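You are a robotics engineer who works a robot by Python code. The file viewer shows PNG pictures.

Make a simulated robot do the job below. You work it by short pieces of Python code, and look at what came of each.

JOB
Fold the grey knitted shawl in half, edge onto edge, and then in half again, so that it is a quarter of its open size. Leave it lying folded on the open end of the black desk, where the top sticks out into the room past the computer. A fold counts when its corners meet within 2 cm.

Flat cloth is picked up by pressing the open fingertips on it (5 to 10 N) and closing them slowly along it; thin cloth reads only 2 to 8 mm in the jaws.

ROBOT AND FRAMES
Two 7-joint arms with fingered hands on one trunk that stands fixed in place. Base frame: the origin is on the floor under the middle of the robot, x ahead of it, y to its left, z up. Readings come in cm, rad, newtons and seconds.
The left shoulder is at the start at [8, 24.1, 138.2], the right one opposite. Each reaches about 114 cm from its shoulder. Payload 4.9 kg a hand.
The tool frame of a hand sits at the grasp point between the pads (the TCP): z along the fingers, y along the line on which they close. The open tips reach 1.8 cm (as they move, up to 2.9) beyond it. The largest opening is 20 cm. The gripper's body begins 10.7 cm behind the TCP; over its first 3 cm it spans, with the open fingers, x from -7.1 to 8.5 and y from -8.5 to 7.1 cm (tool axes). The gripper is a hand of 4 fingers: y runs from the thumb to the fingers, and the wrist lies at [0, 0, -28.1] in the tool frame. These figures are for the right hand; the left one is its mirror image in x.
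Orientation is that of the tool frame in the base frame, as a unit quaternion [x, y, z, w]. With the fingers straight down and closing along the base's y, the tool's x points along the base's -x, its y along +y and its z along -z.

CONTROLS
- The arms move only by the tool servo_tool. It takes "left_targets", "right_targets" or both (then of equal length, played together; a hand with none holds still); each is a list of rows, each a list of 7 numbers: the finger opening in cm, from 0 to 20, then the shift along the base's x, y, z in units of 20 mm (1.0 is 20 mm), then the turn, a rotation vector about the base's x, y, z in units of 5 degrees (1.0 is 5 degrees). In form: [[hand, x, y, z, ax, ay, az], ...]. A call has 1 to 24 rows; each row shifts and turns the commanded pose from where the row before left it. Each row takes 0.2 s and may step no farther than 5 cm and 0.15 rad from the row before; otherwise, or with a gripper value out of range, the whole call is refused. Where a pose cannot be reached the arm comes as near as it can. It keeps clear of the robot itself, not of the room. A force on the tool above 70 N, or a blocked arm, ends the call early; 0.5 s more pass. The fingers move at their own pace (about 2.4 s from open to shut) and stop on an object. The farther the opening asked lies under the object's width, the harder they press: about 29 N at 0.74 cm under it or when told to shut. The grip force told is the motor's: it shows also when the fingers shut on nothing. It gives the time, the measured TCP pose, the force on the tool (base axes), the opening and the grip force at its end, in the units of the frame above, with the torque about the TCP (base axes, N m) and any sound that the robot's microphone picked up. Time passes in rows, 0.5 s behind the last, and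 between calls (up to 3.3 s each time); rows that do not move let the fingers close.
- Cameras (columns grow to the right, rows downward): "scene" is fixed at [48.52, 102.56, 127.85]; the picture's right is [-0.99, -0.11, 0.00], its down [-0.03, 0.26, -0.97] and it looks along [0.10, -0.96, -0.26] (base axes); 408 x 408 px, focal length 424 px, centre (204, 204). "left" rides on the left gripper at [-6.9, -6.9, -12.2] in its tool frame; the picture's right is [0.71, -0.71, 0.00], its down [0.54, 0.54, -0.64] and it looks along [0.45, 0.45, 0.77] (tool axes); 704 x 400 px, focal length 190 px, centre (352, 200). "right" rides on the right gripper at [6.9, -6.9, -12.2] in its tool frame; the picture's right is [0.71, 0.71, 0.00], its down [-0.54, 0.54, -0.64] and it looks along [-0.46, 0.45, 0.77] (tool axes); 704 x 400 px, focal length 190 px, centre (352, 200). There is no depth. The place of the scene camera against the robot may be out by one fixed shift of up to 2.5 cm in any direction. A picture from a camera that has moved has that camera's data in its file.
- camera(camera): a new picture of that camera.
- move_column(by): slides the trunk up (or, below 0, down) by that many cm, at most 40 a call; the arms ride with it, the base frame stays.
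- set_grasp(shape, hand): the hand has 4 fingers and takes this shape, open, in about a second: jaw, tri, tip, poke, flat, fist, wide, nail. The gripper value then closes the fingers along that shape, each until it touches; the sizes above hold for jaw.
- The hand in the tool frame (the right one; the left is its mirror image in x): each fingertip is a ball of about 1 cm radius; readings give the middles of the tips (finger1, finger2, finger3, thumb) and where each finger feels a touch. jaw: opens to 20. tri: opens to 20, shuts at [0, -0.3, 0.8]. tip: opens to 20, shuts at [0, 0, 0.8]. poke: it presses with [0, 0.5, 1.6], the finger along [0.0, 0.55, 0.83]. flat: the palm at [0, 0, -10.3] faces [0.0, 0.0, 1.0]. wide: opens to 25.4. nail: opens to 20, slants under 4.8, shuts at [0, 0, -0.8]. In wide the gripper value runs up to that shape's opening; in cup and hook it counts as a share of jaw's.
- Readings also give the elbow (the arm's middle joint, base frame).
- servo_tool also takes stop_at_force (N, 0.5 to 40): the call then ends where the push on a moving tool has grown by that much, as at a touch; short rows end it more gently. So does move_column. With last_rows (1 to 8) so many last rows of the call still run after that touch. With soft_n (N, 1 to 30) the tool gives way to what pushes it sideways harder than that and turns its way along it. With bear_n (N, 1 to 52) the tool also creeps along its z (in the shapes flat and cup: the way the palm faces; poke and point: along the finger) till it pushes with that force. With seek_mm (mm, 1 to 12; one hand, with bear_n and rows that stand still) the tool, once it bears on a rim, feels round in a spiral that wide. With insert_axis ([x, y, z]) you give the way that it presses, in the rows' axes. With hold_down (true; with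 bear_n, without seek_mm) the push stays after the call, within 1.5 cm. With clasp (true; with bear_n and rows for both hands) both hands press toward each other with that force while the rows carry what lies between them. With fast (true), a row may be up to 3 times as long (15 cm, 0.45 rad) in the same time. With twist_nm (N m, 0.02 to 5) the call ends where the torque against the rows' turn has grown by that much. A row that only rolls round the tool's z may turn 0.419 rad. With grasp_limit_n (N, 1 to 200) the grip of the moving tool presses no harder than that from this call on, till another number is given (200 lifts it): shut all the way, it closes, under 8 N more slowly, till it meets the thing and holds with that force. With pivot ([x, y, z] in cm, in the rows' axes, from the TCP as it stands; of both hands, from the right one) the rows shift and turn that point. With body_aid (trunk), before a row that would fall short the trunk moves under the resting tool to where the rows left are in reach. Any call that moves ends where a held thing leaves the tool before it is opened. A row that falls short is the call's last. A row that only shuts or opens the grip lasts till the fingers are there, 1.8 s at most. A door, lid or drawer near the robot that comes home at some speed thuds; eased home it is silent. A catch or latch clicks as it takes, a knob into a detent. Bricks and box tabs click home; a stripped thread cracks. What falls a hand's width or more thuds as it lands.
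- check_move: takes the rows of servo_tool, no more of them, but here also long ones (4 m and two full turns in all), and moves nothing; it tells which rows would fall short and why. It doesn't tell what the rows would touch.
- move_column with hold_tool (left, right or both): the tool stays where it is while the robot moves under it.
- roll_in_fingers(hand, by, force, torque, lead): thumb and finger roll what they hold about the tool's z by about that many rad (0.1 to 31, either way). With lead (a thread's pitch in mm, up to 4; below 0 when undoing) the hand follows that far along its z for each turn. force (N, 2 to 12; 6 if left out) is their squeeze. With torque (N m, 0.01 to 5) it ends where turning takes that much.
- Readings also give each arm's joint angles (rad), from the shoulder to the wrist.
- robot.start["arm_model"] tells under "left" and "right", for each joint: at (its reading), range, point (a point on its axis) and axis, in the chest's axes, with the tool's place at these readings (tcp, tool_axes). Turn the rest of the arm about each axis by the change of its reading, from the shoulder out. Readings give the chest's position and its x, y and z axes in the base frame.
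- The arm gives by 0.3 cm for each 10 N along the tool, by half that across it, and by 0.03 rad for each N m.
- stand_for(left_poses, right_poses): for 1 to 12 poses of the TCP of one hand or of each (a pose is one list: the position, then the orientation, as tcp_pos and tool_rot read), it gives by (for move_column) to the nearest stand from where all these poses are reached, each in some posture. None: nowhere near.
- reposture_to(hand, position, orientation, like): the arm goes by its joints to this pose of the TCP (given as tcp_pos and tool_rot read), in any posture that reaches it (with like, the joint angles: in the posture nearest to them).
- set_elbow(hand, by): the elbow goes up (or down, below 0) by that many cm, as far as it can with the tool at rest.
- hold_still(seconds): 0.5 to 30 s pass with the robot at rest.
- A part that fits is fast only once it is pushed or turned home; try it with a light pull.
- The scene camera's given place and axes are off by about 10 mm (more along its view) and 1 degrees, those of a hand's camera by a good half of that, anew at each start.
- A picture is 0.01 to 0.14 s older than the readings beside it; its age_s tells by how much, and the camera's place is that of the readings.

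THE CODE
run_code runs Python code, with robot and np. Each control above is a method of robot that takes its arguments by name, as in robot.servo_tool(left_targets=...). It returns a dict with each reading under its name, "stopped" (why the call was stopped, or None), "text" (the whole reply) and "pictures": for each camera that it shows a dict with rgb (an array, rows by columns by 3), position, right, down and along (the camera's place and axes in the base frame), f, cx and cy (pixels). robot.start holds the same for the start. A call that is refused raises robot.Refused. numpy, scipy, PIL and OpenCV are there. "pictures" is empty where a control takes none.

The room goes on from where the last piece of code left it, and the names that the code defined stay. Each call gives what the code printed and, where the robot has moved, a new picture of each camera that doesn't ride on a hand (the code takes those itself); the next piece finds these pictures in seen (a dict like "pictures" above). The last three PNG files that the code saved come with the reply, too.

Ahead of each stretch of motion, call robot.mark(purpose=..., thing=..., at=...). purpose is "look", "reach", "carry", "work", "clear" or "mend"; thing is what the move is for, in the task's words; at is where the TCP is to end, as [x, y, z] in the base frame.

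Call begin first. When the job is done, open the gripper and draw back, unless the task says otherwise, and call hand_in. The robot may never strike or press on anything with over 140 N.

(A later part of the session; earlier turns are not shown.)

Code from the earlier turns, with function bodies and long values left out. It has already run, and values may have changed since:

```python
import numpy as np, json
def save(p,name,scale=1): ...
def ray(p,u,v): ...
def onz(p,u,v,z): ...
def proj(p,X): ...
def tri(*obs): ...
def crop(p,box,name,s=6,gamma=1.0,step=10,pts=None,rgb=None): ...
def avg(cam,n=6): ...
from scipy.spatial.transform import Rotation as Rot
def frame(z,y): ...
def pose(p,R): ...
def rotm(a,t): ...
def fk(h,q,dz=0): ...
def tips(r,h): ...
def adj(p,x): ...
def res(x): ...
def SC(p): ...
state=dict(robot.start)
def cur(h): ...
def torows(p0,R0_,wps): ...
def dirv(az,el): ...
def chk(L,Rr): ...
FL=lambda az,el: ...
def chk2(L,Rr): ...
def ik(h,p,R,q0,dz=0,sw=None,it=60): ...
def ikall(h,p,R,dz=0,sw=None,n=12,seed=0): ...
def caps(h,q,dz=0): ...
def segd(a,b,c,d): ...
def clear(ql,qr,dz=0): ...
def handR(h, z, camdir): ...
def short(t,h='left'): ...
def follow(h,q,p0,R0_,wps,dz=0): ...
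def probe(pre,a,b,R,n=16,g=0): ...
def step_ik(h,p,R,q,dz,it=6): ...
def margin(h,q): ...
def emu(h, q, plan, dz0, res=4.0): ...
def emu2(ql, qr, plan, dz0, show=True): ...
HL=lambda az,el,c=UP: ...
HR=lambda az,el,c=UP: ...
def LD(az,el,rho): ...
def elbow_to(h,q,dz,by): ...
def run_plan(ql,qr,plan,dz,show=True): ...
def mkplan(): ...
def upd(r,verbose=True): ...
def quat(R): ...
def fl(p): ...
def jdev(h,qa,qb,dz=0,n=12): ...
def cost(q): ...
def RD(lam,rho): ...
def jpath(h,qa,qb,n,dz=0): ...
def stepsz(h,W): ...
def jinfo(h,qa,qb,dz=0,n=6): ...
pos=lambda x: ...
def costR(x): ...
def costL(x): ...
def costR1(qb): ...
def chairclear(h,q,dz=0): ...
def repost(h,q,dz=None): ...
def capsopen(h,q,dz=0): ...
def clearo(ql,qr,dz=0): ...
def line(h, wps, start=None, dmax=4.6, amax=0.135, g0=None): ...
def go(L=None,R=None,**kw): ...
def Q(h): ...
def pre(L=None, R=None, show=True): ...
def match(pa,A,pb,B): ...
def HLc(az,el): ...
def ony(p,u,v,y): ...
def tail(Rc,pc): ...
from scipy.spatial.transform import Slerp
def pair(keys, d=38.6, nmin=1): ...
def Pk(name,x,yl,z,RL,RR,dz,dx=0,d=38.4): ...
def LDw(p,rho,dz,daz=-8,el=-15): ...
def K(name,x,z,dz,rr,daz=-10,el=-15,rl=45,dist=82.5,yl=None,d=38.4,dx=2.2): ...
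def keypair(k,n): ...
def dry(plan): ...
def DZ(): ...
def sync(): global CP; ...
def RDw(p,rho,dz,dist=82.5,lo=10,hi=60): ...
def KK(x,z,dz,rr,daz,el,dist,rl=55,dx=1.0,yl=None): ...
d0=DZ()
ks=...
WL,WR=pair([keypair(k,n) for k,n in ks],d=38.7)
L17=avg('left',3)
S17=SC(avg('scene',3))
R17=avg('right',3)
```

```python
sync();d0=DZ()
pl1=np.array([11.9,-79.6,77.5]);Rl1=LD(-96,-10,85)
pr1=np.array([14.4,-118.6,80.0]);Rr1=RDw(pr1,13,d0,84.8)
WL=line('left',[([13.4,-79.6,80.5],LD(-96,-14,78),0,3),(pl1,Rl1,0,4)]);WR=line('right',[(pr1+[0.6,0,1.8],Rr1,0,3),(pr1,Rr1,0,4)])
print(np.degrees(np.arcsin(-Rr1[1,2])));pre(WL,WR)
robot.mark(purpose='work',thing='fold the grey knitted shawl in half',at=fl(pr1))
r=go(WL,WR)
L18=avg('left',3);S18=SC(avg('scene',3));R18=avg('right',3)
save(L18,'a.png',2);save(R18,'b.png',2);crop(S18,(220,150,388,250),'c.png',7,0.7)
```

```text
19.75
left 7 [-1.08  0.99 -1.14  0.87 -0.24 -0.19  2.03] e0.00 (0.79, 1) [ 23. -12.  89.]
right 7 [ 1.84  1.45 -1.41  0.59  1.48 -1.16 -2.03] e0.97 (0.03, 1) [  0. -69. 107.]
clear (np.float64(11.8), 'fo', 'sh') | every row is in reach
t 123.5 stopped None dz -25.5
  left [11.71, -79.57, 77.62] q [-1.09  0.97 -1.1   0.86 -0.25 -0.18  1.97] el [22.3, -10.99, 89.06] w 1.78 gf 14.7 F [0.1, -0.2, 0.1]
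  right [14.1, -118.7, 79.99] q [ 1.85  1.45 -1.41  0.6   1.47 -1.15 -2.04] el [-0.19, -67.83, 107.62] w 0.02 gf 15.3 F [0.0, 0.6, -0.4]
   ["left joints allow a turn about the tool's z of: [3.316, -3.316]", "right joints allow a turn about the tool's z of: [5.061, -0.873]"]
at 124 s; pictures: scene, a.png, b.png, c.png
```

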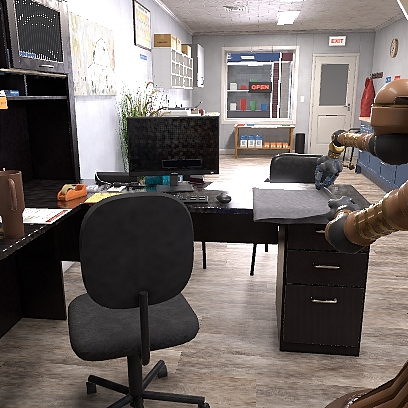

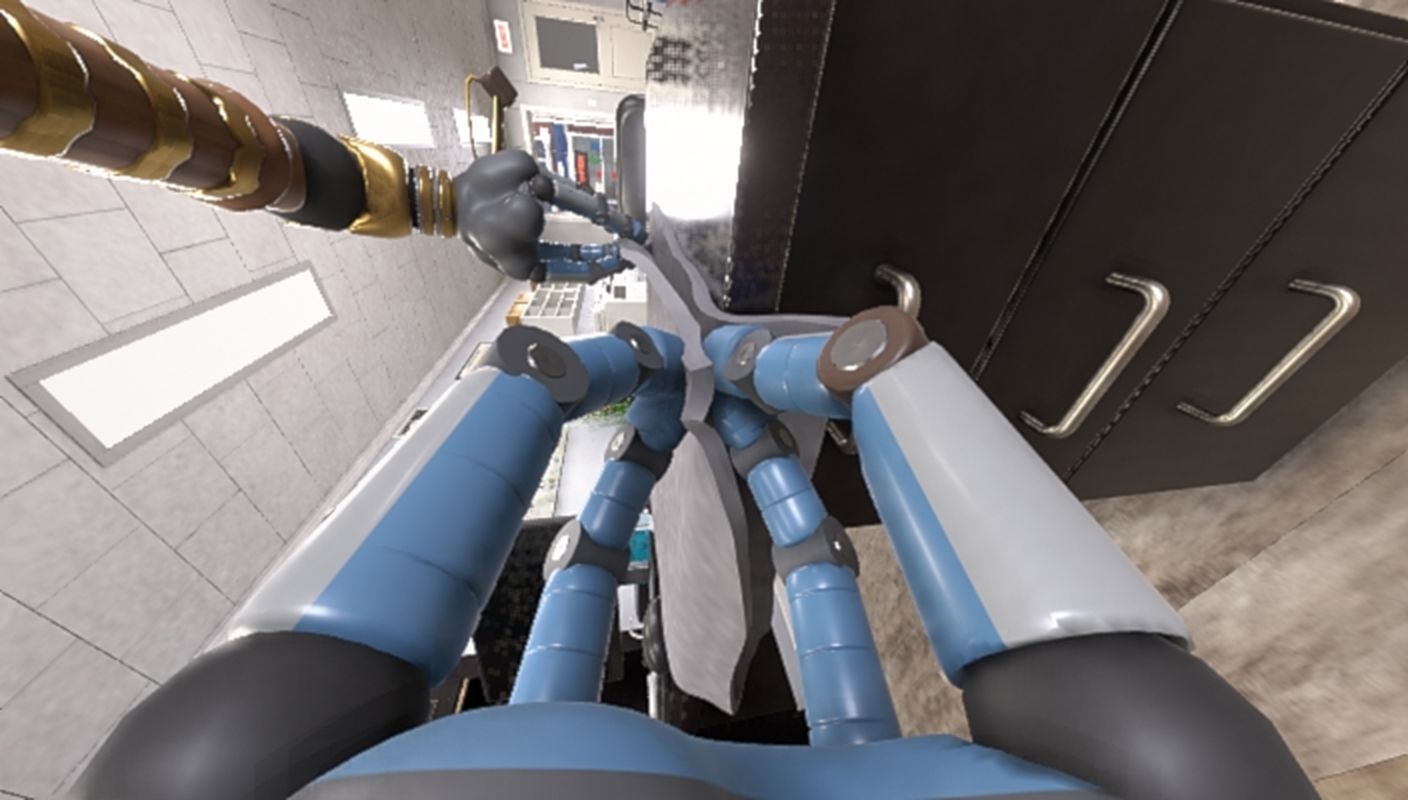

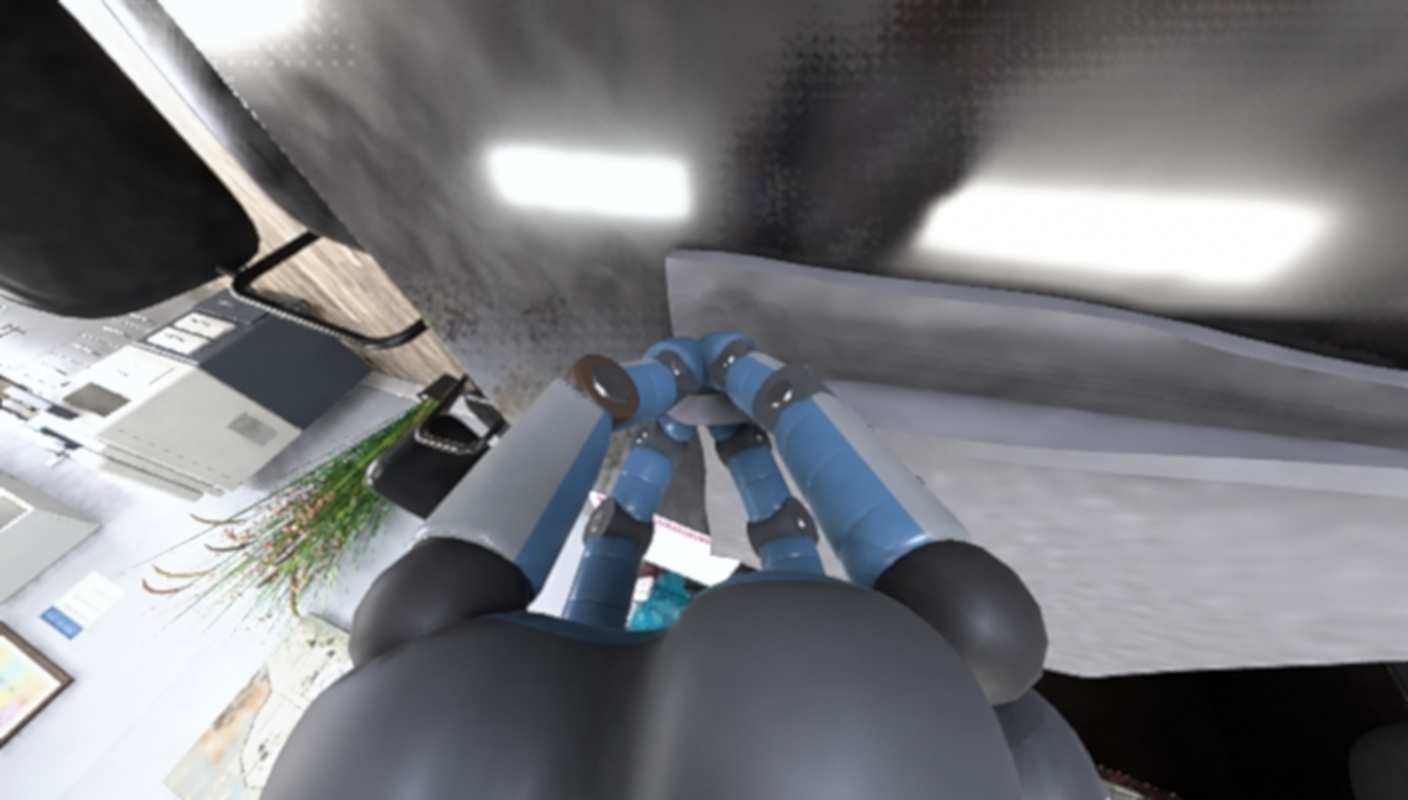

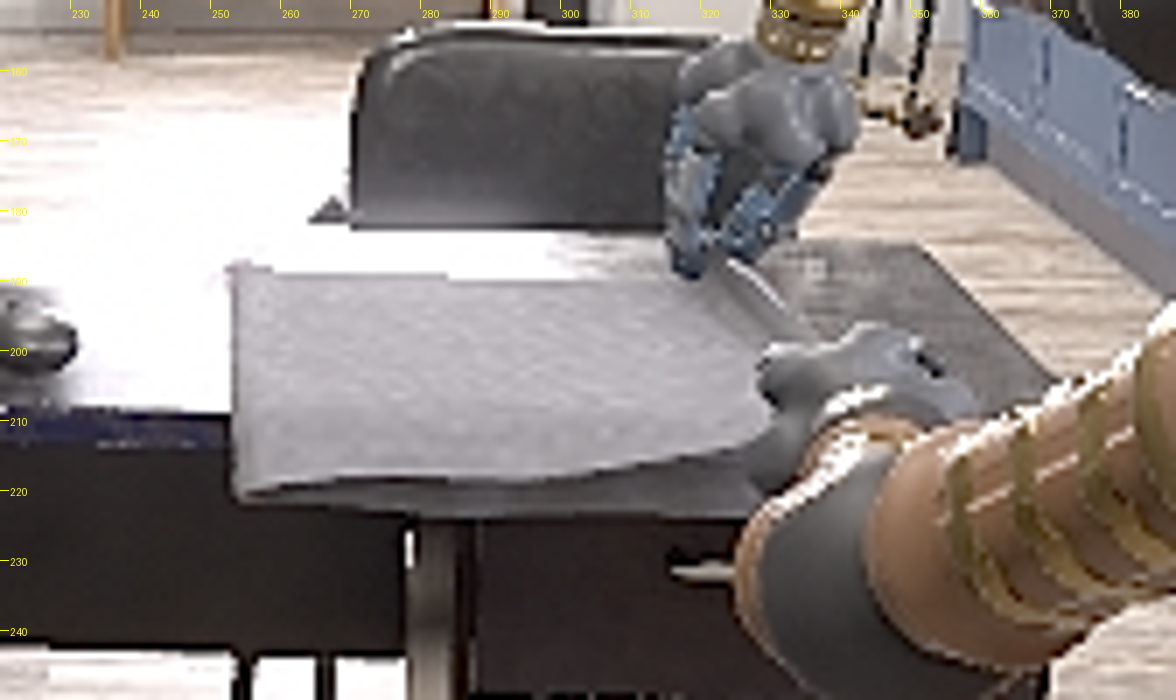

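```python
crop(L18,(290,90,440,220),'a.png',8,0.7);crop(R18,(310,100,704,280),'b.png',4,0.7,step=20)
print('B',onz(R18,333.5,130,76.3).round(1),tri((R18,333.5,130),(R17,343,88.5)),tri((R18,333.5,130),(L18,327,102)))
match(R18,[(450,217),(500,223.5),(560,229),(630,235),(700,241)],L18,[(311,122),(320,127),(330,143),(340,158),(348,175)])
print('bottom hem',[onz(R18,*uv,76.3).round(1).tolist() for uv in[(400,137),(480,149),(560,162),(630,178),(700,193)]])
print('D',proj(L18,cur('left')[0]+[-1.9,1.8,0.2]).round(1))
print('P',ony(S18,253.5,220.3,-78.5).round(1))
```

```text
B [  10.7 -121.6   76.3] (array([  10.8, -121.6,   76.2]), [0.07, 0.07]) (array([  10.4, -121.4,   76.7]), [0.07, 0.07])
(450, 217) [312.6 122.9] (array([  13.3, -111.5,   80.5]), [0.0, 0.0])
(500, 223.5) [345.8 170.4] (array([  21.3, -104.1,   73.7]), [0.01, 0.01])
(560, 229) [312.6 122.9] (array([  12.1, -106.1,   80.5]), [0.01, 0.01])
(630, 235) [342.2 162.6] (array([ 16.7, -97.7,  75.7]), [0.0, 0.0])
(700, 241) [315.1 124.3] (array([  11.3, -101.2,   80.1]), [0.01, 0.01])
bottom hem [[10.5, -116.1, 76.3], [10.6, -110.6, 76.3], [10.7, -106.1, 76.3], [11.1, -102.4, 76.3], [11.4, -99.2, 76.3]]
D [356. 186.]
P [ 49.1 -78.5  71.7]
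at 124 s; pictures: a.png, b.png
```

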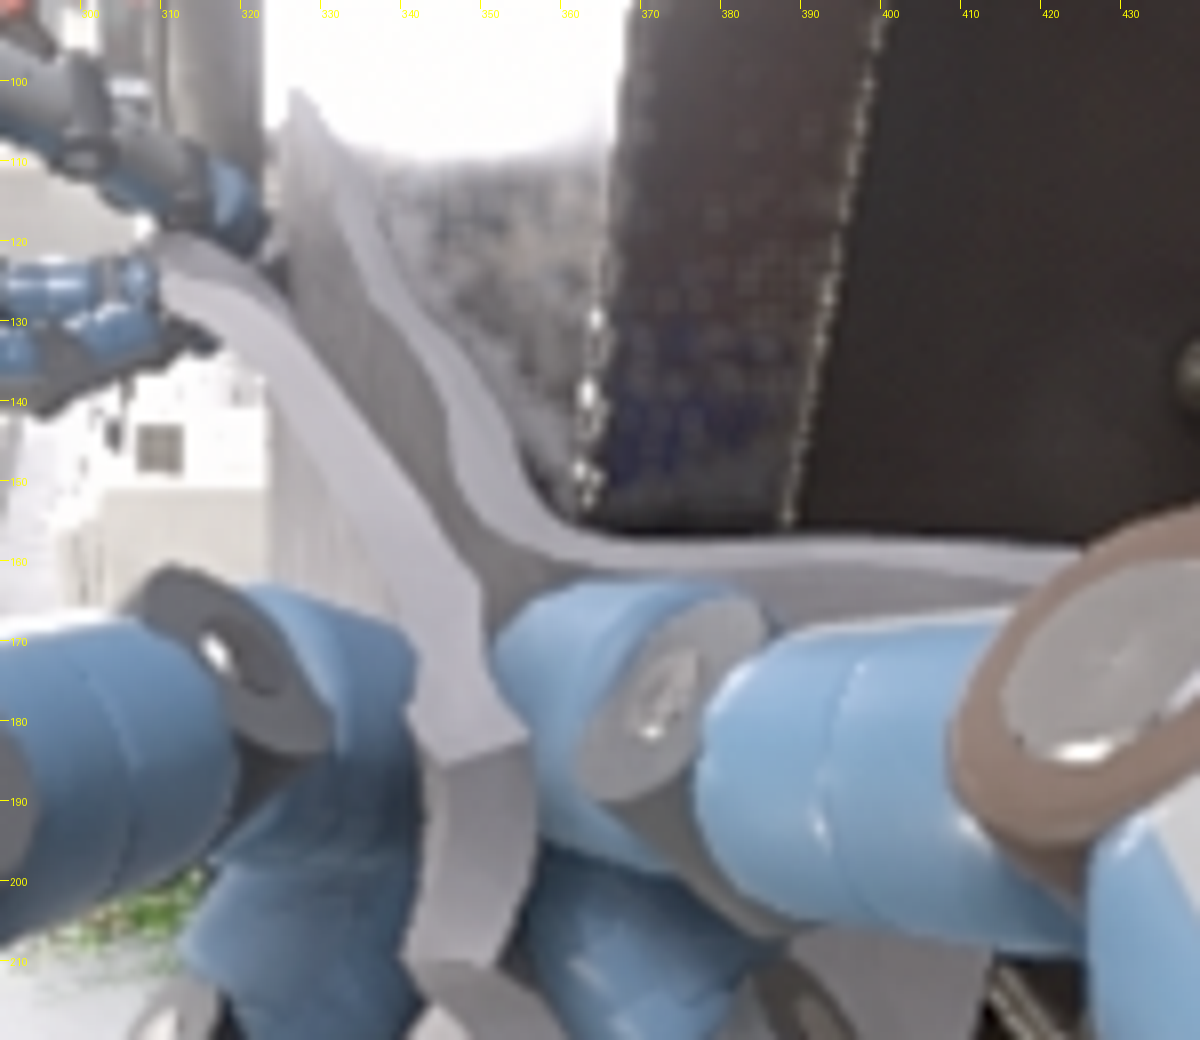

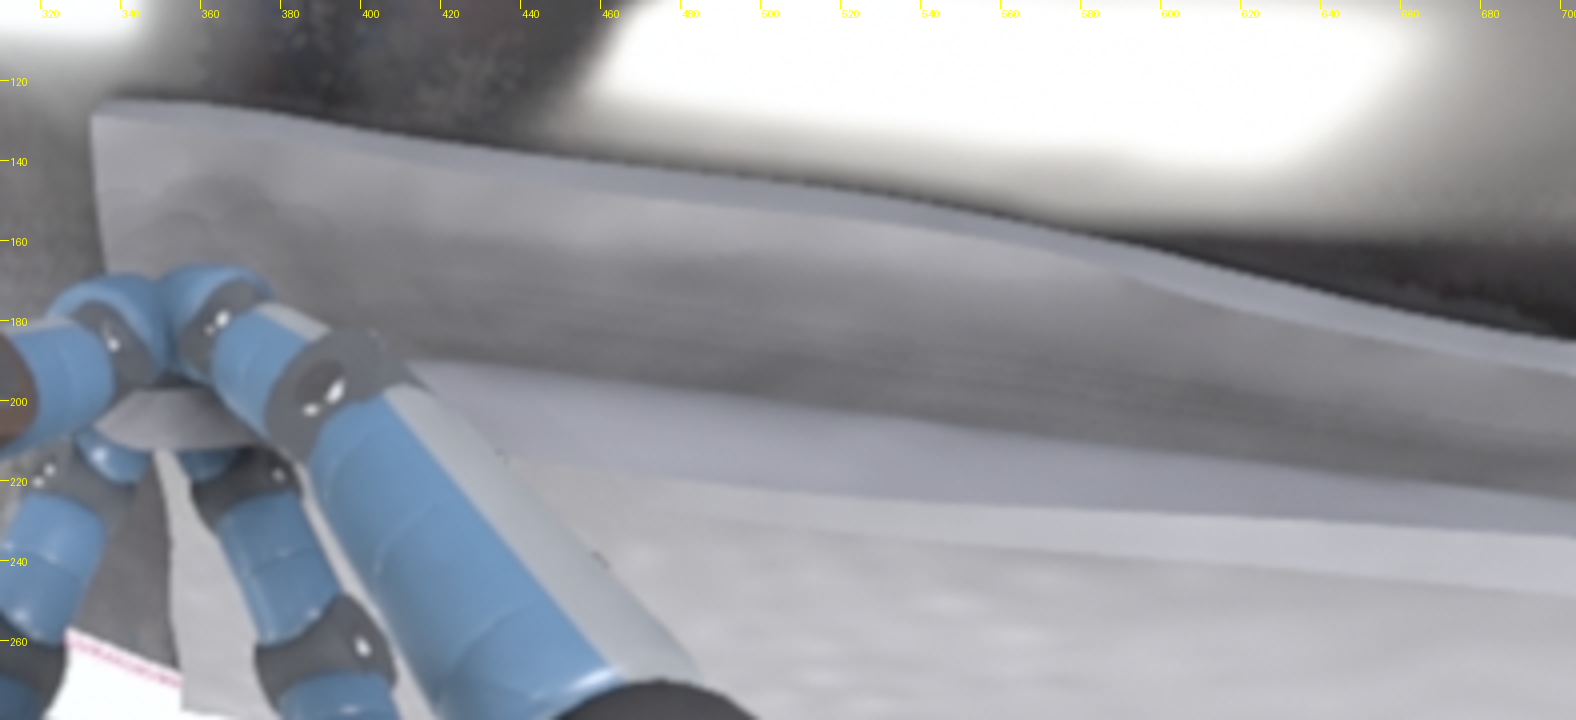

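```python
sync();d0=DZ()
p,R=cur('right')
pe=np.array([8.5,-117.5,86.]);Re=RDw(pe,-2,d0,84.5)
SL=Slerp([0,1],Rot.from_matrix([R,Re]))
WR=[(p+np.array(o),SL(s).as_matrix(),g) for o,s,g in [([-0.3,0,0.05],0.03,2),([-0.9,0,0.2],0.1,4),([-1.5,0,0.4],0.2,6),([-2.1,0,0.7],0.3,6.5),([-2.9,0,1.2],0.42,6.5),([-3.8,0.1,2.0],0.58,6.5),([-4.7,0.4,3.2],0.75,6.5),([-5.3,0.8,4.6],0.9,6.5)]]+[(pe,Re,6.5)]
pre(R=WR)
robot.mark(purpose='clear',thing='far corner of the grey knitted shawl',at=fl(pe))
r=go(R=WR)
L19=avg('left',3);S19=SC(avg('scene',3));R19=avg('right',3)
save(L19,'a.png',2);save(R19,'b.png',2);crop(S19,(220,150,388,250),'c.png',7,0.7)
```

```text
left 9 [-1.09  0.97 -1.1   0.86 -0.25 -0.18  1.97] e0.00 (0.78, 1) [ 22. -12.  88.]
right 9 [ 1.84  1.56 -1.51  0.63  1.37 -1.32 -2.  ] e1.65 (0.03, 1) [  0. -69. 112.]
clear (np.float64(15.7), 'fo', 'sh') | every row is in reach
t 126.9 stopped None dz -25.1
  left [11.68, -79.58, 77.61] q [-1.09  0.97 -1.11  0.86 -0.28 -0.18  2.02] el [22.18, -11.04, 89.18] w 1.78 gf 14.9 F [0.4, 0.0, 1.1]
  right [8.49, -117.28, 85.75] q [ 1.87  1.55 -1.51  0.67  1.36 -1.31 -1.98] el [-1.11, -68.19, 112.46] w 6.53 gf 0.0 F [0.3, -0.4, -0.1]
   ["right joints allow a turn about the tool's z of: [5.061, -0.873]"]
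at 127 s; pictures: scene, a.png, b.png, c.png
```

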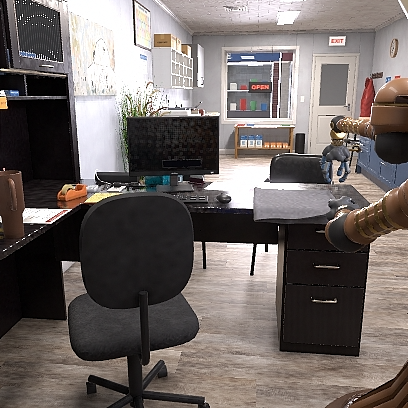

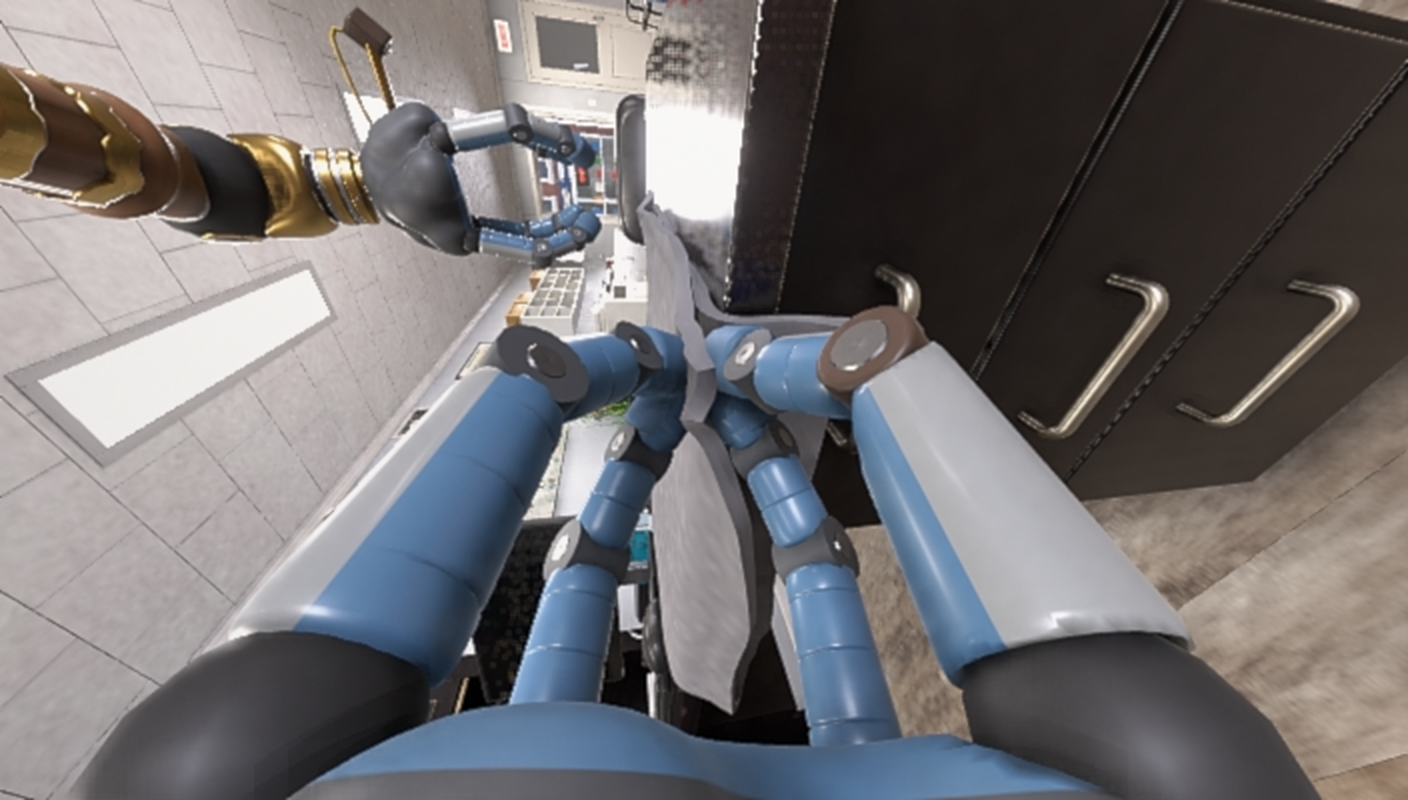

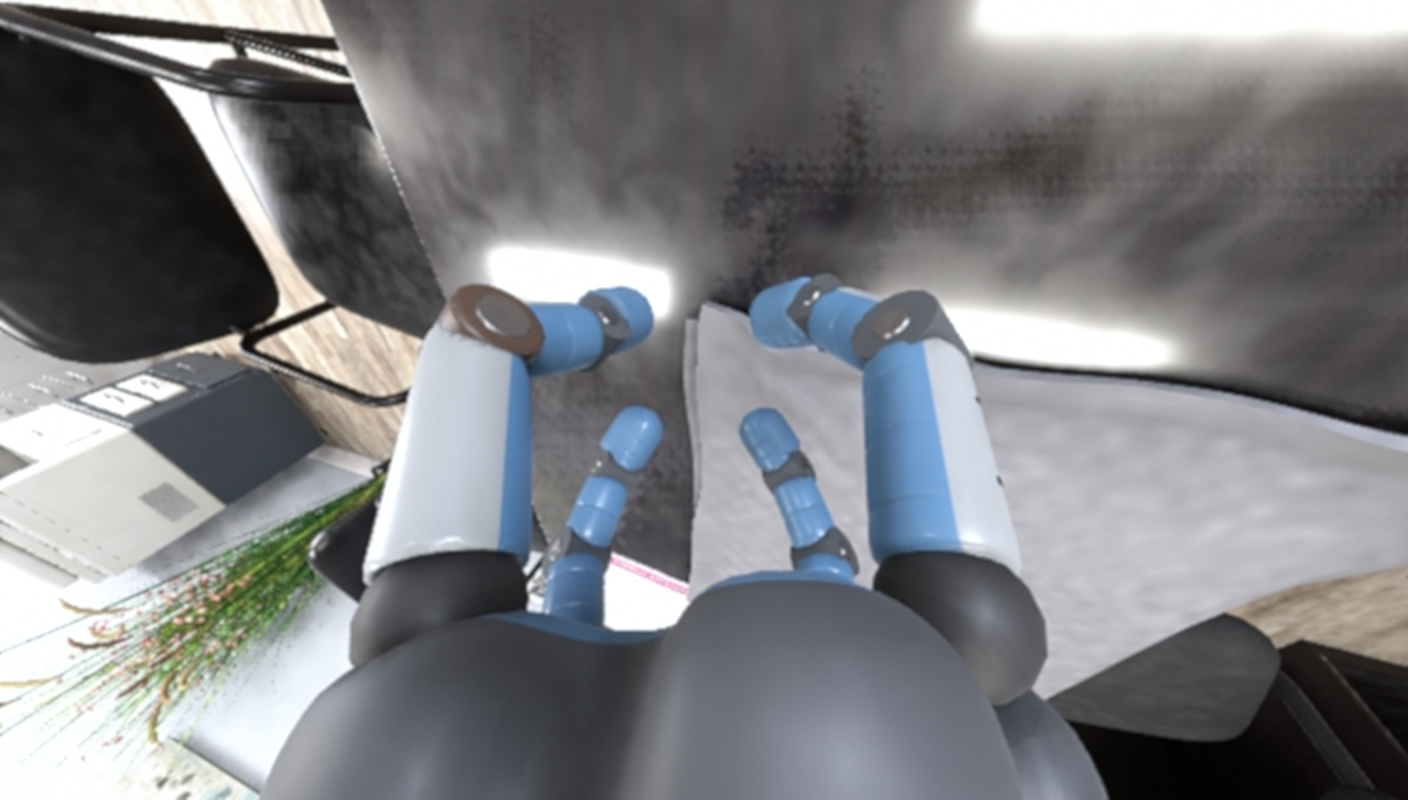

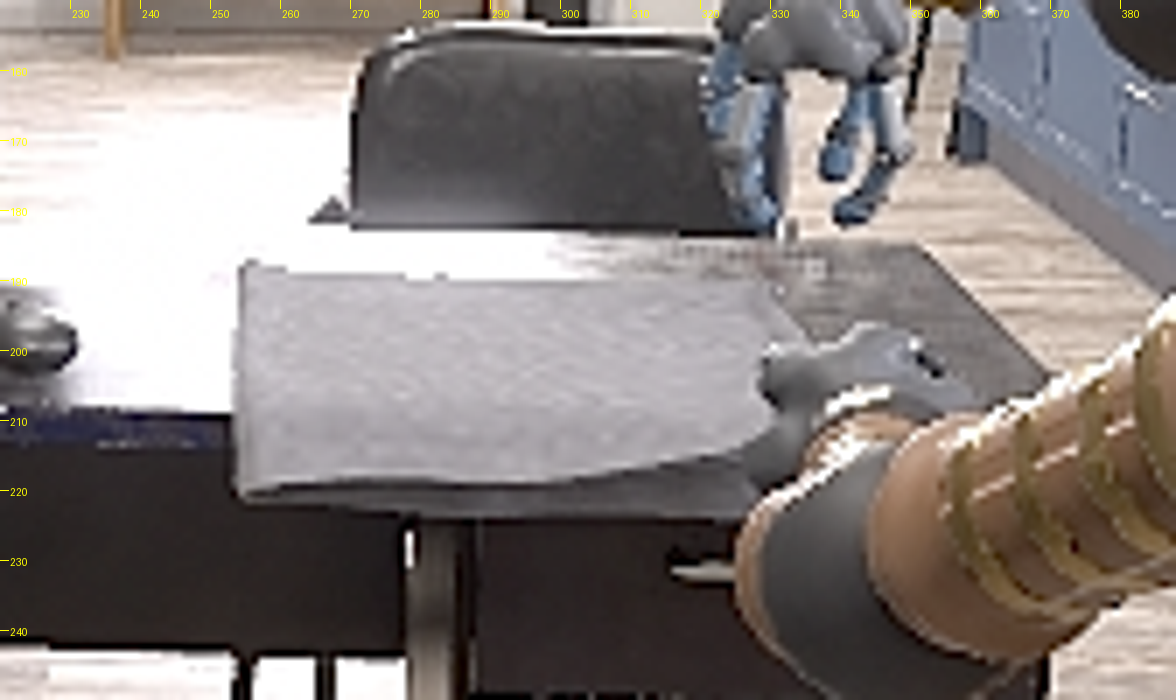

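```python
crop(R19,(325,135,400,215),'a.png',12,0.8);crop(L19,(290,80,440,220),'b.png',8,0.8);crop(R19,(470,160,704,240),'c.png',6,0.7)
print('C',onz(R19,350.5,153.5,77.0).round(1),tri((R19,350.5,153.5),(L19,321,97)),'B',onz(R19,343,161.5,76.3).round(1))
print('top hem',[onz(R19,*uv,77).round(1).tolist() for uv in[(490,184),(550,190),(620,199),(660,210),(700,222)]])
```

```text
C [   9.1 -120.3   77. ] (array([   8.9, -120. ,   78.1]), [0.24, 0.24]) B [  10.8 -121.6   76.3]
top hem [[10.2, -104.7, 77.0], [9.9, -99.5, 77.0], [9.7, -94.2, 77.0], [10.1, -91.1, 77.0], [10.7, -88.0, 77.0]]
at 127 s; pictures: a.png, b.png, c.png
```

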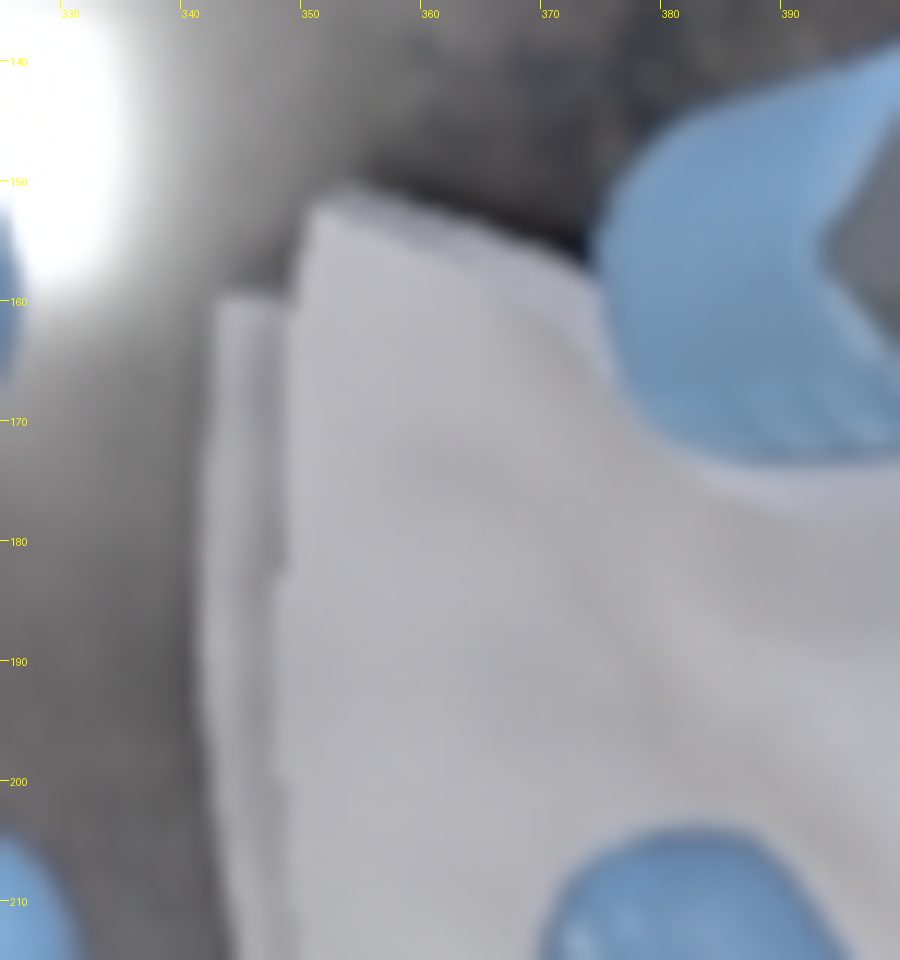

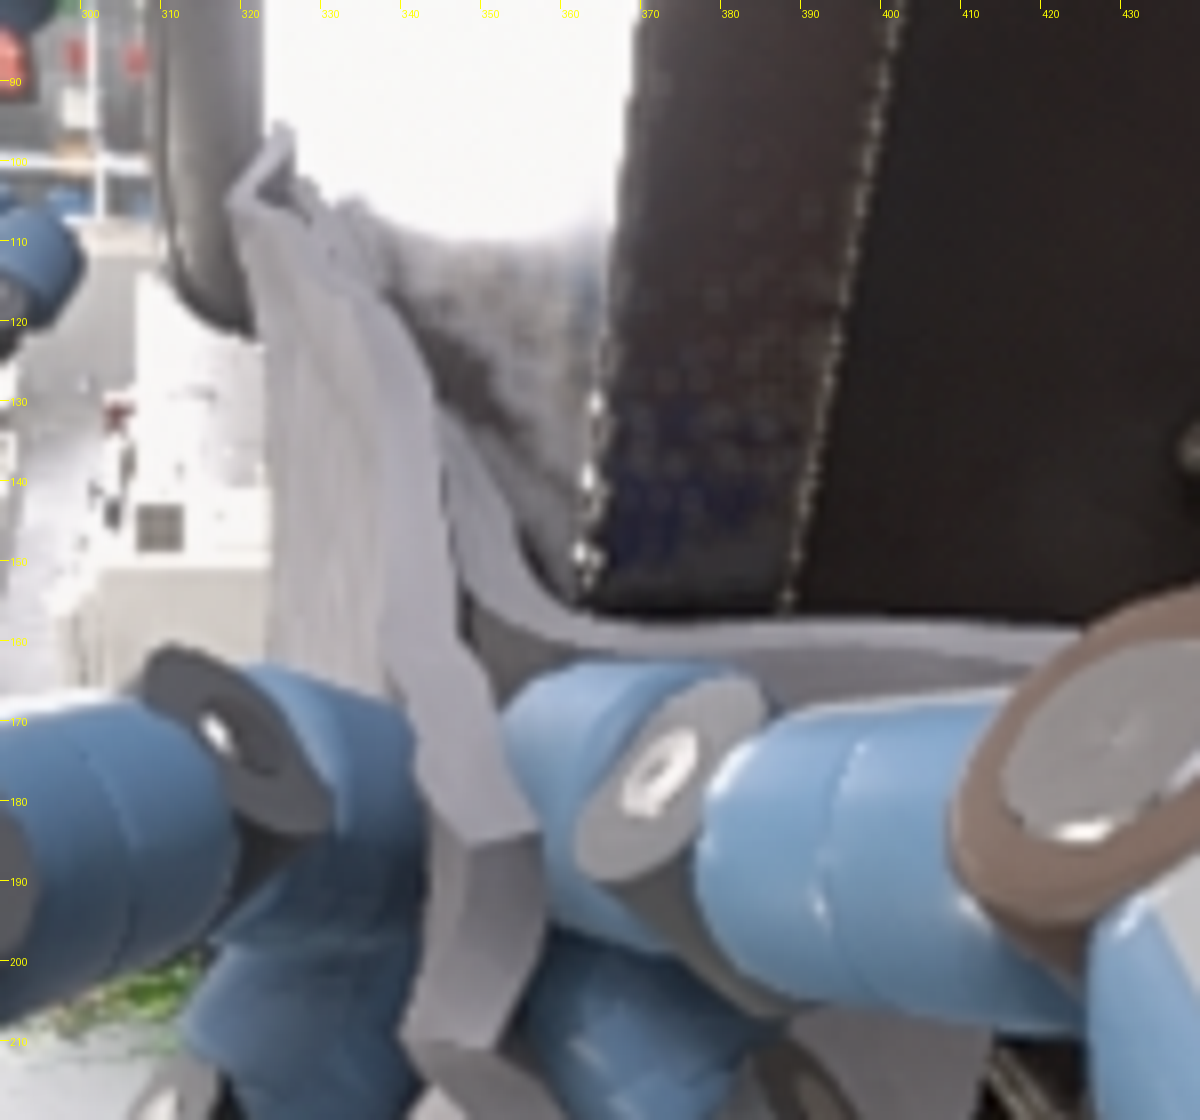

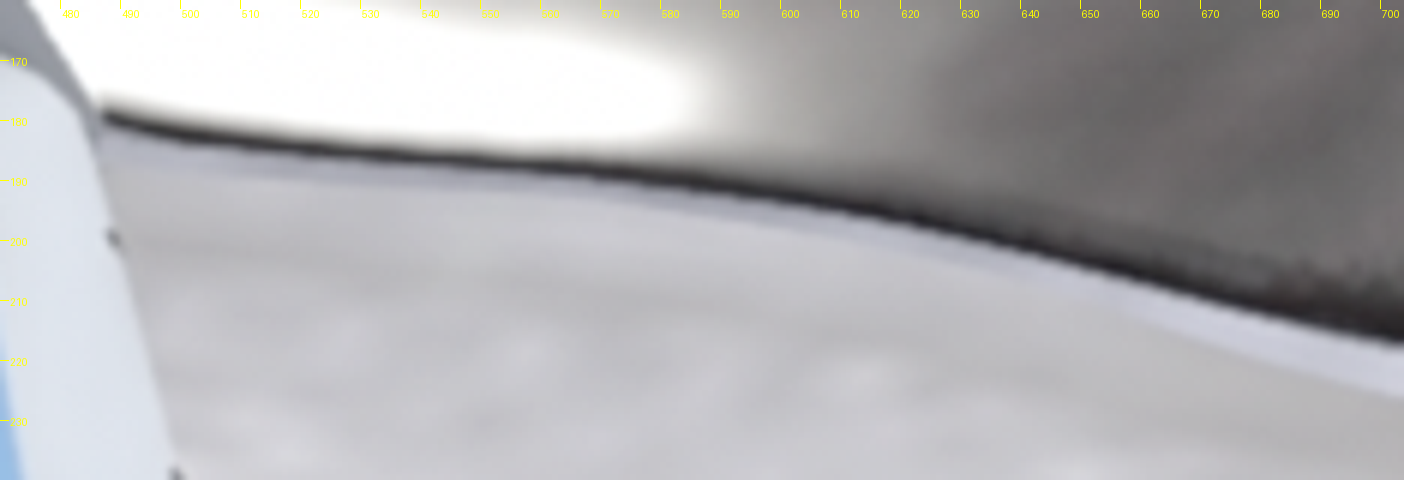

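```python
sync();d0=DZ();pl_,Rl_=cur('left')
for az,el in((-72,-5),(-80,0),(-62,0)):
  for dzz in (d0,-38):
    Rp=HR(az,el)
    pln=[('a',pl_,Rl_,[22,-110,92],HR(-75,-60,[-1,-0.5,0]),d0),('b',pl_,Rl_,[40,-88,94],HR(-70,-40,[-0.5,-0.5,1]),d0),('c',pl_,Rl_,[45,-70,84],HR(az,-15),d0),('h',pl_,Rl_,[45,-70,84],HR(az,-15),dzz),('pre',pl_,Rl_,[44.5,-73,74.5],Rp,dzz),('P',pl_,Rl_,[46,-80,75],Rp,dzz)]
    print(az,el,dzz);run_plan(Q('left'),Q('right'),pln,d0)
```

```text
-72 -5 -25.13000000000001
a       L [-1.1  1.  -1.1  0.9 -0.3 -0.2  2. ] e0.0 (0.78, 1) [ 23. -12.  89.] | R [ 1.8  1.4 -1.3  1.5  1.1 -1.4 -1.9] e25.1 (0.03, 1) [  0. -69. 108.] 15.6 ('fo', 'sh')
b       L [-1.1  1.  -1.1  0.9 -0.3 -0.2  2. ] e0.0 (0.78, 1) [ 23. -12.  89.] | R [ 1.8  0.9 -1.   2.1  0.3 -1.7 -2.6] e24.8 (0.03, 1) [  2. -60.  85.] -1.0 ('cam', 'up')
c       L [-1.1  1.  -1.1  0.9 -0.3 -0.2  2. ] e0.0 (0.78, 1) [ 23. -12.  89.] | R [ 1.8  0.9 -1.9  2.4 -0.5 -1.7 -2.6] e22.2 (0.03, 1) [  3. -59.  83.] -8.8 ('fo', 'fo')
h       L [-1.1  1.  -1.1  0.9 -0.3 -0.2  2. ] e0.0 (0.78, 1) [ 23. -12.  89.] | R [ 1.8  1.  -2.   2.4 -0.4 -1.8 -2.5] e6.2 (0.03, 1) [  2. -62.  88.] -3.2 ('wr', 'fo')
pre     L [-1.1  1.  -1.1  0.9 -0.3 -0.2  2. ] e0.0 (0.78, 1) [ 23. -12.  89.] | R [ 1.8  1.1 -2.2  2.1 -0.6 -1.8 -2.1] e4.2 (0.03, 1) [  1. -63.  91.] -6.4 ('wr', 'fo')
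P       L [-1.1  1.  -1.1  0.9 -0.3 -0.2  2. ] e0.0 (0.78, 1) [ 23. -12.  89.] | R [ 1.8  1.2 -2.2  2.  -0.5 -1.6 -2. ] e0.3 (0.03, 1) [  1. -65.  93.] -5.2 ('wr', 'fo')
-72 -5 -38
a       L [-1.1  1.  -1.1  0.9 -0.3 -0.2  2. ] e0.0 (0.78, 1) [ 23. -12.  89.] | R [ 1.8  1.4 -1.3  1.5  1.1 -1.4 -1.9] e25.1 (0.03, 1) [  0. -69. 108.] 15.6 ('fo', 'sh')
b       L [-1.1  1.  -1.1  0.9 -0.3 -0.2  2. ] e0.0 (0.78, 1) [ 23. -12.  89.] | R [ 1.8  0.9 -1.   2.1  0.3 -1.7 -2.6] e24.8 (0.03, 1) [  2. -60.  85.] -1.0 ('cam', 'up')
c       L [-1.1  1.  -1.1  0.9 -0.3 -0.2  2. ] e0.0 (0.78, 1) [ 23. -12.  89.] | R [ 1.8  0.9 -1.9  2.4 -0.5 -1.7 -2.6] e22.2 (0.03, 1) [  3. -59.  83.] -8.8 ('fo', 'fo')
h       L [-1.   1.2 -1.4  1.1  0.1 -0.4  2. ] e0.0 (0.83, 1) [ 29. -13.  84.] | R [ 1.8  1.1 -1.6  2.5 -0.2 -1.9 -2.6] e5.5 (0.03, 1) [  2. -64.  79.] -8.5 ('wr', 'fo')
pre     L [-1.   1.2 -1.4  1.1  0.1 -0.4  2. ] e0.0 (0.91, 1) [ 29. -13.  84.] | R [ 1.8  1.2 -2.   2.3 -0.5 -1.8 -2.3] e4.3 (0.03, 1) [  1. -65.  81.] -9.7 ('wr', 'fo')
P       L [-1.   1.2 -1.4  1.1  0.1 -0.4  2. ] e0.0 (0.91, 1) [ 29. -13.  84.] | R [ 1.8  1.3 -2.   2.2 -0.4 -1.7 -2.2] e3.0 (0.03, 1) [  0. -67.  87.] -9.4 ('wr', 'fo')
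-80 0 -25.13000000000001
a       L [-1.1  1.  -1.1  0.9 -0.3 -0.2  2. ] e0.0 (0.78, 1) [ 23. -12.  89.] | R [ 1.8  1.4 -1.3  1.5  1.1 -1.4 -1.9] e25.1 (0.03, 1) [  0. -69. 108.] 15.6 ('fo', 'sh')
b       L [-1.1  1.  -1.1  0.9 -0.3 -0.2  2. ] e0.0 (0.78, 1) [ 23. -12.  89.] | R [ 1.8  0.9 -1.   2.1  0.3 -1.7 -2.6] e24.8 (0.03, 1) [  2. -60.  85.] -1.0 ('cam', 'up')
c       L [-1.1  1.  -1.1  0.9 -0.3 -0.2  2. ] e0.0 (0.78, 1) [ 23. -12.  89.] | R [ 1.8  0.7 -1.8  2.3 -0.6 -1.8 -2.7] e6.4 (0.03, 1) [  4. -54.  78.] -9.5 ('fo', 'fo')
h       L [-1.1  1.  -1.1  0.9 -0.3 -0.2  2. ] e0.0 (0.78, 1) [ 23. -12.  89.] | R [ 1.8  0.8 -1.8  2.3 -0.6 -1.8 -2.7] e3.6 (0.03, 1) [  4. -55.  80.] -9.3 ('fo', 'fo')
pre     L [-1.1  1.  -1.1  0.9 -0.3 -0.2  2. ] e0.0 (0.78, 1) [ 23. -12.  89.] | R [ 1.8  0.9 -2.2  2.  -0.8 -1.8 -2.2] e4.5 (0.03, 1) [  2. -59.  84.] -9.3 ('wr', 'fo')
P       L [-1.1  1.  -1.1  0.9 -0.3 -0.2  2. ] e0.0 (0.78, 1) [ 23. -12.  89.] | R [ 1.8  1.  -2.1  1.9 -0.7 -1.7 -2.1] e0.2 (0.03, 1) [  2. -61.  86.] -9.5 ('wr', 'fo')
-80 0 -38
a       L [-1.1  1.  -1.1  0.9 -0.3 -0.2  2. ] e0.0 (0.78, 1) [ 23. -12.  89.] | R [ 1.8  1.4 -1.3  1.5  1.1 -1.4 -1.9] e25.1 (0.03, 1) [  0. -69. 108.] 15.6 ('fo', 'sh')
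b       L [-1.1  1.  -1.1  0.9 -0.3 -0.2  2. ] e0.0 (0.78, 1) [ 23. -12.  89.] | R [ 1.8  0.9 -1.   2.1  0.3 -1.7 -2.6] e24.8 (0.03, 1) [  2. -60.  85.] -1.0 ('cam', 'up')
c       L [-1.1  1.  -1.1  0.9 -0.3 -0.2  2. ] e0.0 (0.78, 1) [ 23. -12.  89.] | R [ 1.8  0.7 -1.8  2.3 -0.6 -1.8 -2.7] e6.4 (0.03, 1) [  4. -54.  78.] -9.5 ('fo', 'fo')
h       L [-1.   1.2 -1.4  1.1  0.1 -0.4  2. ] e0.0 (0.83, 1) [ 29. -13.  84.] | R [ 1.7  0.8 -1.4  2.4 -0.5 -2.  -2.9] e1.5 (0.03, 1) [  8. -58.  69.] -8.4 ('fo', 'fo')
pre     L [-1.   1.2 -1.4  1.1  0.1 -0.4  2. ] e0.0 (0.91, 1) [ 29. -13.  84.] | R [ 1.8  0.9 -1.9  2.2 -0.8 -1.8 -2.5] e5.7 (0.03, 1) [  3. -58.  70.] -1.4 ('fo', 'fo')
P       L [-1.   1.2 -1.4  1.1  0.1 -0.4  2. ] e0.0 (0.91, 1) [ 29. -13.  84.] | R [ 1.8  1.  -1.9  2.1 -0.6 -1.7 -2.4] e3.8 (0.03, 1) [  2. -62.  75.] -3.9 ('palm', 'fo')
-62 0 -25.13000000000001
a       L [-1.1  1.  -1.1  0.9 -0.3 -0.2  2. ] e0.0 (0.78, 1) [ 23. -12.  89.] | R [ 1.8  1.4 -1.3  1.5  1.1 -1.4 -1.9] e25.1 (0.03, 1) [  0. -69. 108.] 15.6 ('fo', 'sh')
b       L [-1.1  1.  -1.1  0.9 -0.3 -0.2  2. ] e0.0 (0.78, 1) [ 23. -12.  89.] | R [ 1.8  0.9 -1.   2.1  0.3 -1.7 -2.6] e24.8 (0.03, 1) [  2. -60.  85.] -1.0 ('cam', 'up')
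c       L [-1.1  1.  -1.1  0.9 -0.3 -0.2  2. ] e0.0 (0.78, 1) [ 23. -12.  89.] | R [ 1.8  1.2 -2.1  2.4 -0.3 -1.6 -2.3] e29.6 (0.03, 1) [  1. -66.  96.] -8.8 ('fo', 'fo')
h       L [-1.1  1.  -1.1  0.9 -0.3 -0.2  2. ] e0.0 (0.78, 1) [ 23. -12.  89.] | R [ 1.8  1.4 -2.1  2.4 -0.3 -1.7 -2.1] e4.6 (0.03, 1) [  0. -67. 101.] 3.8 ('fo', 'fo')
pre     L [-1.1  1.  -1.1  0.9 -0.3 -0.2  2. ] e0.0 (0.78, 1) [ 23. -12.  89.] | R [ 1.8  1.3 -2.4  2.1 -0.7 -1.7 -1.9] e1.7 (0.03, 1) [  0. -66.  96.] -6.1 ('wr', 'fo')
P       L [-1.1  1.  -1.1  0.9 -0.3 -0.2  2. ] e0.0 (0.78, 1) [ 23. -12.  89.] | R [ 1.8  1.3 -2.3  2.  -0.6 -1.5 -1.8] e0.0 (0.04, 1) [  0. -67.  98.] -4.9 ('wr', 'fo')
-62 0 -38
a       L [-1.1  1.  -1.1  0.9 -0.3 -0.2  2. ] e0.0 (0.78, 1) [ 23. -12.  89.] | R [ 1.8  1.4 -1.3  1.5  1.1 -1.4 -1.9] e25.1 (0.03, 1) [  0. -69. 108.] 15.6 ('fo', 'sh')
b       L [-1.1  1.  -1.1  0.9 -0.3 -0.2  2. ] e0.0 (0.78, 1) [ 23. -12.  89.] | R [ 1.8  0.9 -1.   2.1  0.3 -1.7 -2.6] e24.8 (0.03, 1) [  2. -60.  85.] -1.0 ('cam', 'up')
c       L [-1.1  1.  -1.1  0.9 -0.3 -0.2  2. ] e0.0 (0.78, 1) [ 23. -12.  89.] | R [ 1.8  1.2 -2.1  2.4 -0.3 -1.6 -2.3] e29.6 (0.03, 1) [  1. -66.  96.] -8.8 ('fo', 'fo')
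h       L [-1.   1.2 -1.4  1.1  0.1 -0.4  2. ] e0.0 (0.83, 1) [ 29. -13.  84.] | R [ 1.8  1.6 -1.9  2.5  0.1 -1.7 -2.1] e5.2 (0.03, 1) [  0. -69. 100.] 3.1 ('fo', 'fo')
pre     L [-1.   1.2 -1.4  1.1  0.1 -0.4  2. ] e0.0 (0.91, 1) [ 29. -13.  84.] | R [ 1.8  1.5 -2.3  2.3 -0.5 -1.7 -1.9] e1.5 (0.03, 1) [  0. -68.  93.] -7.0 ('wr', 'fo')
P       L [-1.   1.2 -1.4  1.1  0.1 -0.4  2. ] e0.0 (0.91, 1) [ 29. -13.  84.] | R [ 1.8  1.5 -2.2  2.2 -0.4 -1.6 -1.9] e0.2 (0.03, 1) [ -1. -68.  96.] -5.9 ('wr', 'fo')
at 127 s; pictures: none, as the robot has not moved
```

```python
def camat(h,p,R):
    s=1 if h=='right' else -1
    return dict(position=np.array(p)+R@np.array([6.9*s,-6.9,-12.2]),right=R@np.array([0.7071,0.7071*s,0]),down=R@np.array([-0.5426*s,0.5426,-0.641]),along=R@np.array([-0.4535*s,0.4535,0.767]),f=189.9,cx=352,cy=200)
for pp,lam,rho in (([12,-104,92],10,-8),([14,-100,92],12,-8),([12,-98,90],15,-10),([10,-96,92],20,-12)):
    R=RD(lam,rho);c=camat('right',pp,R)
    print(pp,c['position'].round(0),proj(c,np.array([[9.8,-77.8,77.6],[9.6,-81,70.5],[9.8,-84,76.3]])).round(0).tolist())
    pre(R=line('right',[(pp,R,6.5,8)]))
```

```text
[12, -104, 92] [   4. -102.  105.] [[586.0, 144.0], [523.0, 129.0], [523.0, 138.0]]
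left 8 [-1.09  0.97 -1.11  0.86 -0.28 -0.18  2.02] e0.00 (0.78, 1) [ 22. -12.  89.]
right 8 [ 1.84  1.48 -1.28  1.32  1.18 -1.79 -1.64] e20.87 (0.03, 1) [  0. -69. 110.]
clear (np.float64(15.7), 'fo', 'sh') | every row is in reach
[14, -100, 92] [  6. -97. 105.] [[568.0, 127.0], [508.0, 115.0], [503.0, 122.0]]
left 8 [-1.09  0.97 -1.11  0.86 -0.28 -0.18  2.02] e0.00 (0.78, 1) [ 22. -12.  89.]
right 8 [ 1.84  1.36 -1.16  1.52  1.06 -1.92 -1.56] e25.79 (0.03, 1) [  0. -68. 105.]
clear (np.float64(14.0), 'palm', 'up') | every row is in reach
[12, -98, 90] [  4. -95. 103.] [[559.0, 157.0], [501.0, 139.0], [492.0, 147.0]]
left 8 [-1.09  0.97 -1.11  0.86 -0.28 -0.18  2.02] e0.00 (0.78, 1) [ 22. -12.  89.]
right 8 [ 1.84  1.38 -1.29  1.79  1.1  -1.87 -1.46] e34.07 (0.03, 1) [  0. -68. 105.]
clear (np.float64(14.0), 'palm', 'up') | every row is in reach
[10, -96, 92] [  3. -92. 105.] [[535.0, 177.0], [489.0, 157.0], [475.0, 166.0]]
left 8 [-1.09  0.97 -1.11  0.86 -0.28 -0.18  2.02] e0.00 (0.78, 1) [ 22. -12.  89.]
right 8 [ 1.84  1.35 -1.28  2.04  1.07 -1.92 -1.44] e42.28 (0.03, 1) [  0. -68. 104.]
clear (np.float64(13.1), 'palm', 'up') | every row is in reach
at 127 s; pictures: scene
```

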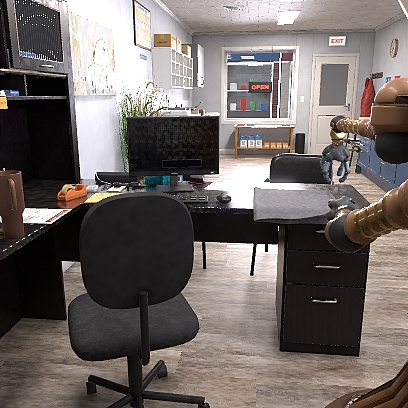

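```python
print(state.keys())
ps=SC(avg('scene',3)); pl=avg('left',2); pr=avg('right',2)
crop(ps,(0,0,408,408),'s.png',s=2)
save(pl['rgb'],'l.png') if False else None
```

```text
dict_keys(['stopped', 'text', 't', 'left_tcp_pos', 'left_tool_rot', 'left_ft_force', 'left_wrist_torque', 'left_gripper_width', 'left_finger_force', 'left_shape', 'left_fingertips', 'left_joint angles', 'left_elbow', 'right_tcp_pos', 'right_tool_rot', 'right_ft_force', 'right_wrist_torque', 'right_gripper_width', 'right_finger_force', 'right_shape', 'right_fingertips', 'right_joint angles', 'right_elbow', 'trunk travel left (down, up)', 'chest position', 'chest axes', 'pictures', 'arm_model', "right joints allow a turn about the tool's z of", "left joints allow a turn about the tool's z of", 'left_mean force', 'right_mean force', 'right hand out of reach, approached as far as the arm can'])
at 127 s; pictures: s.png
```

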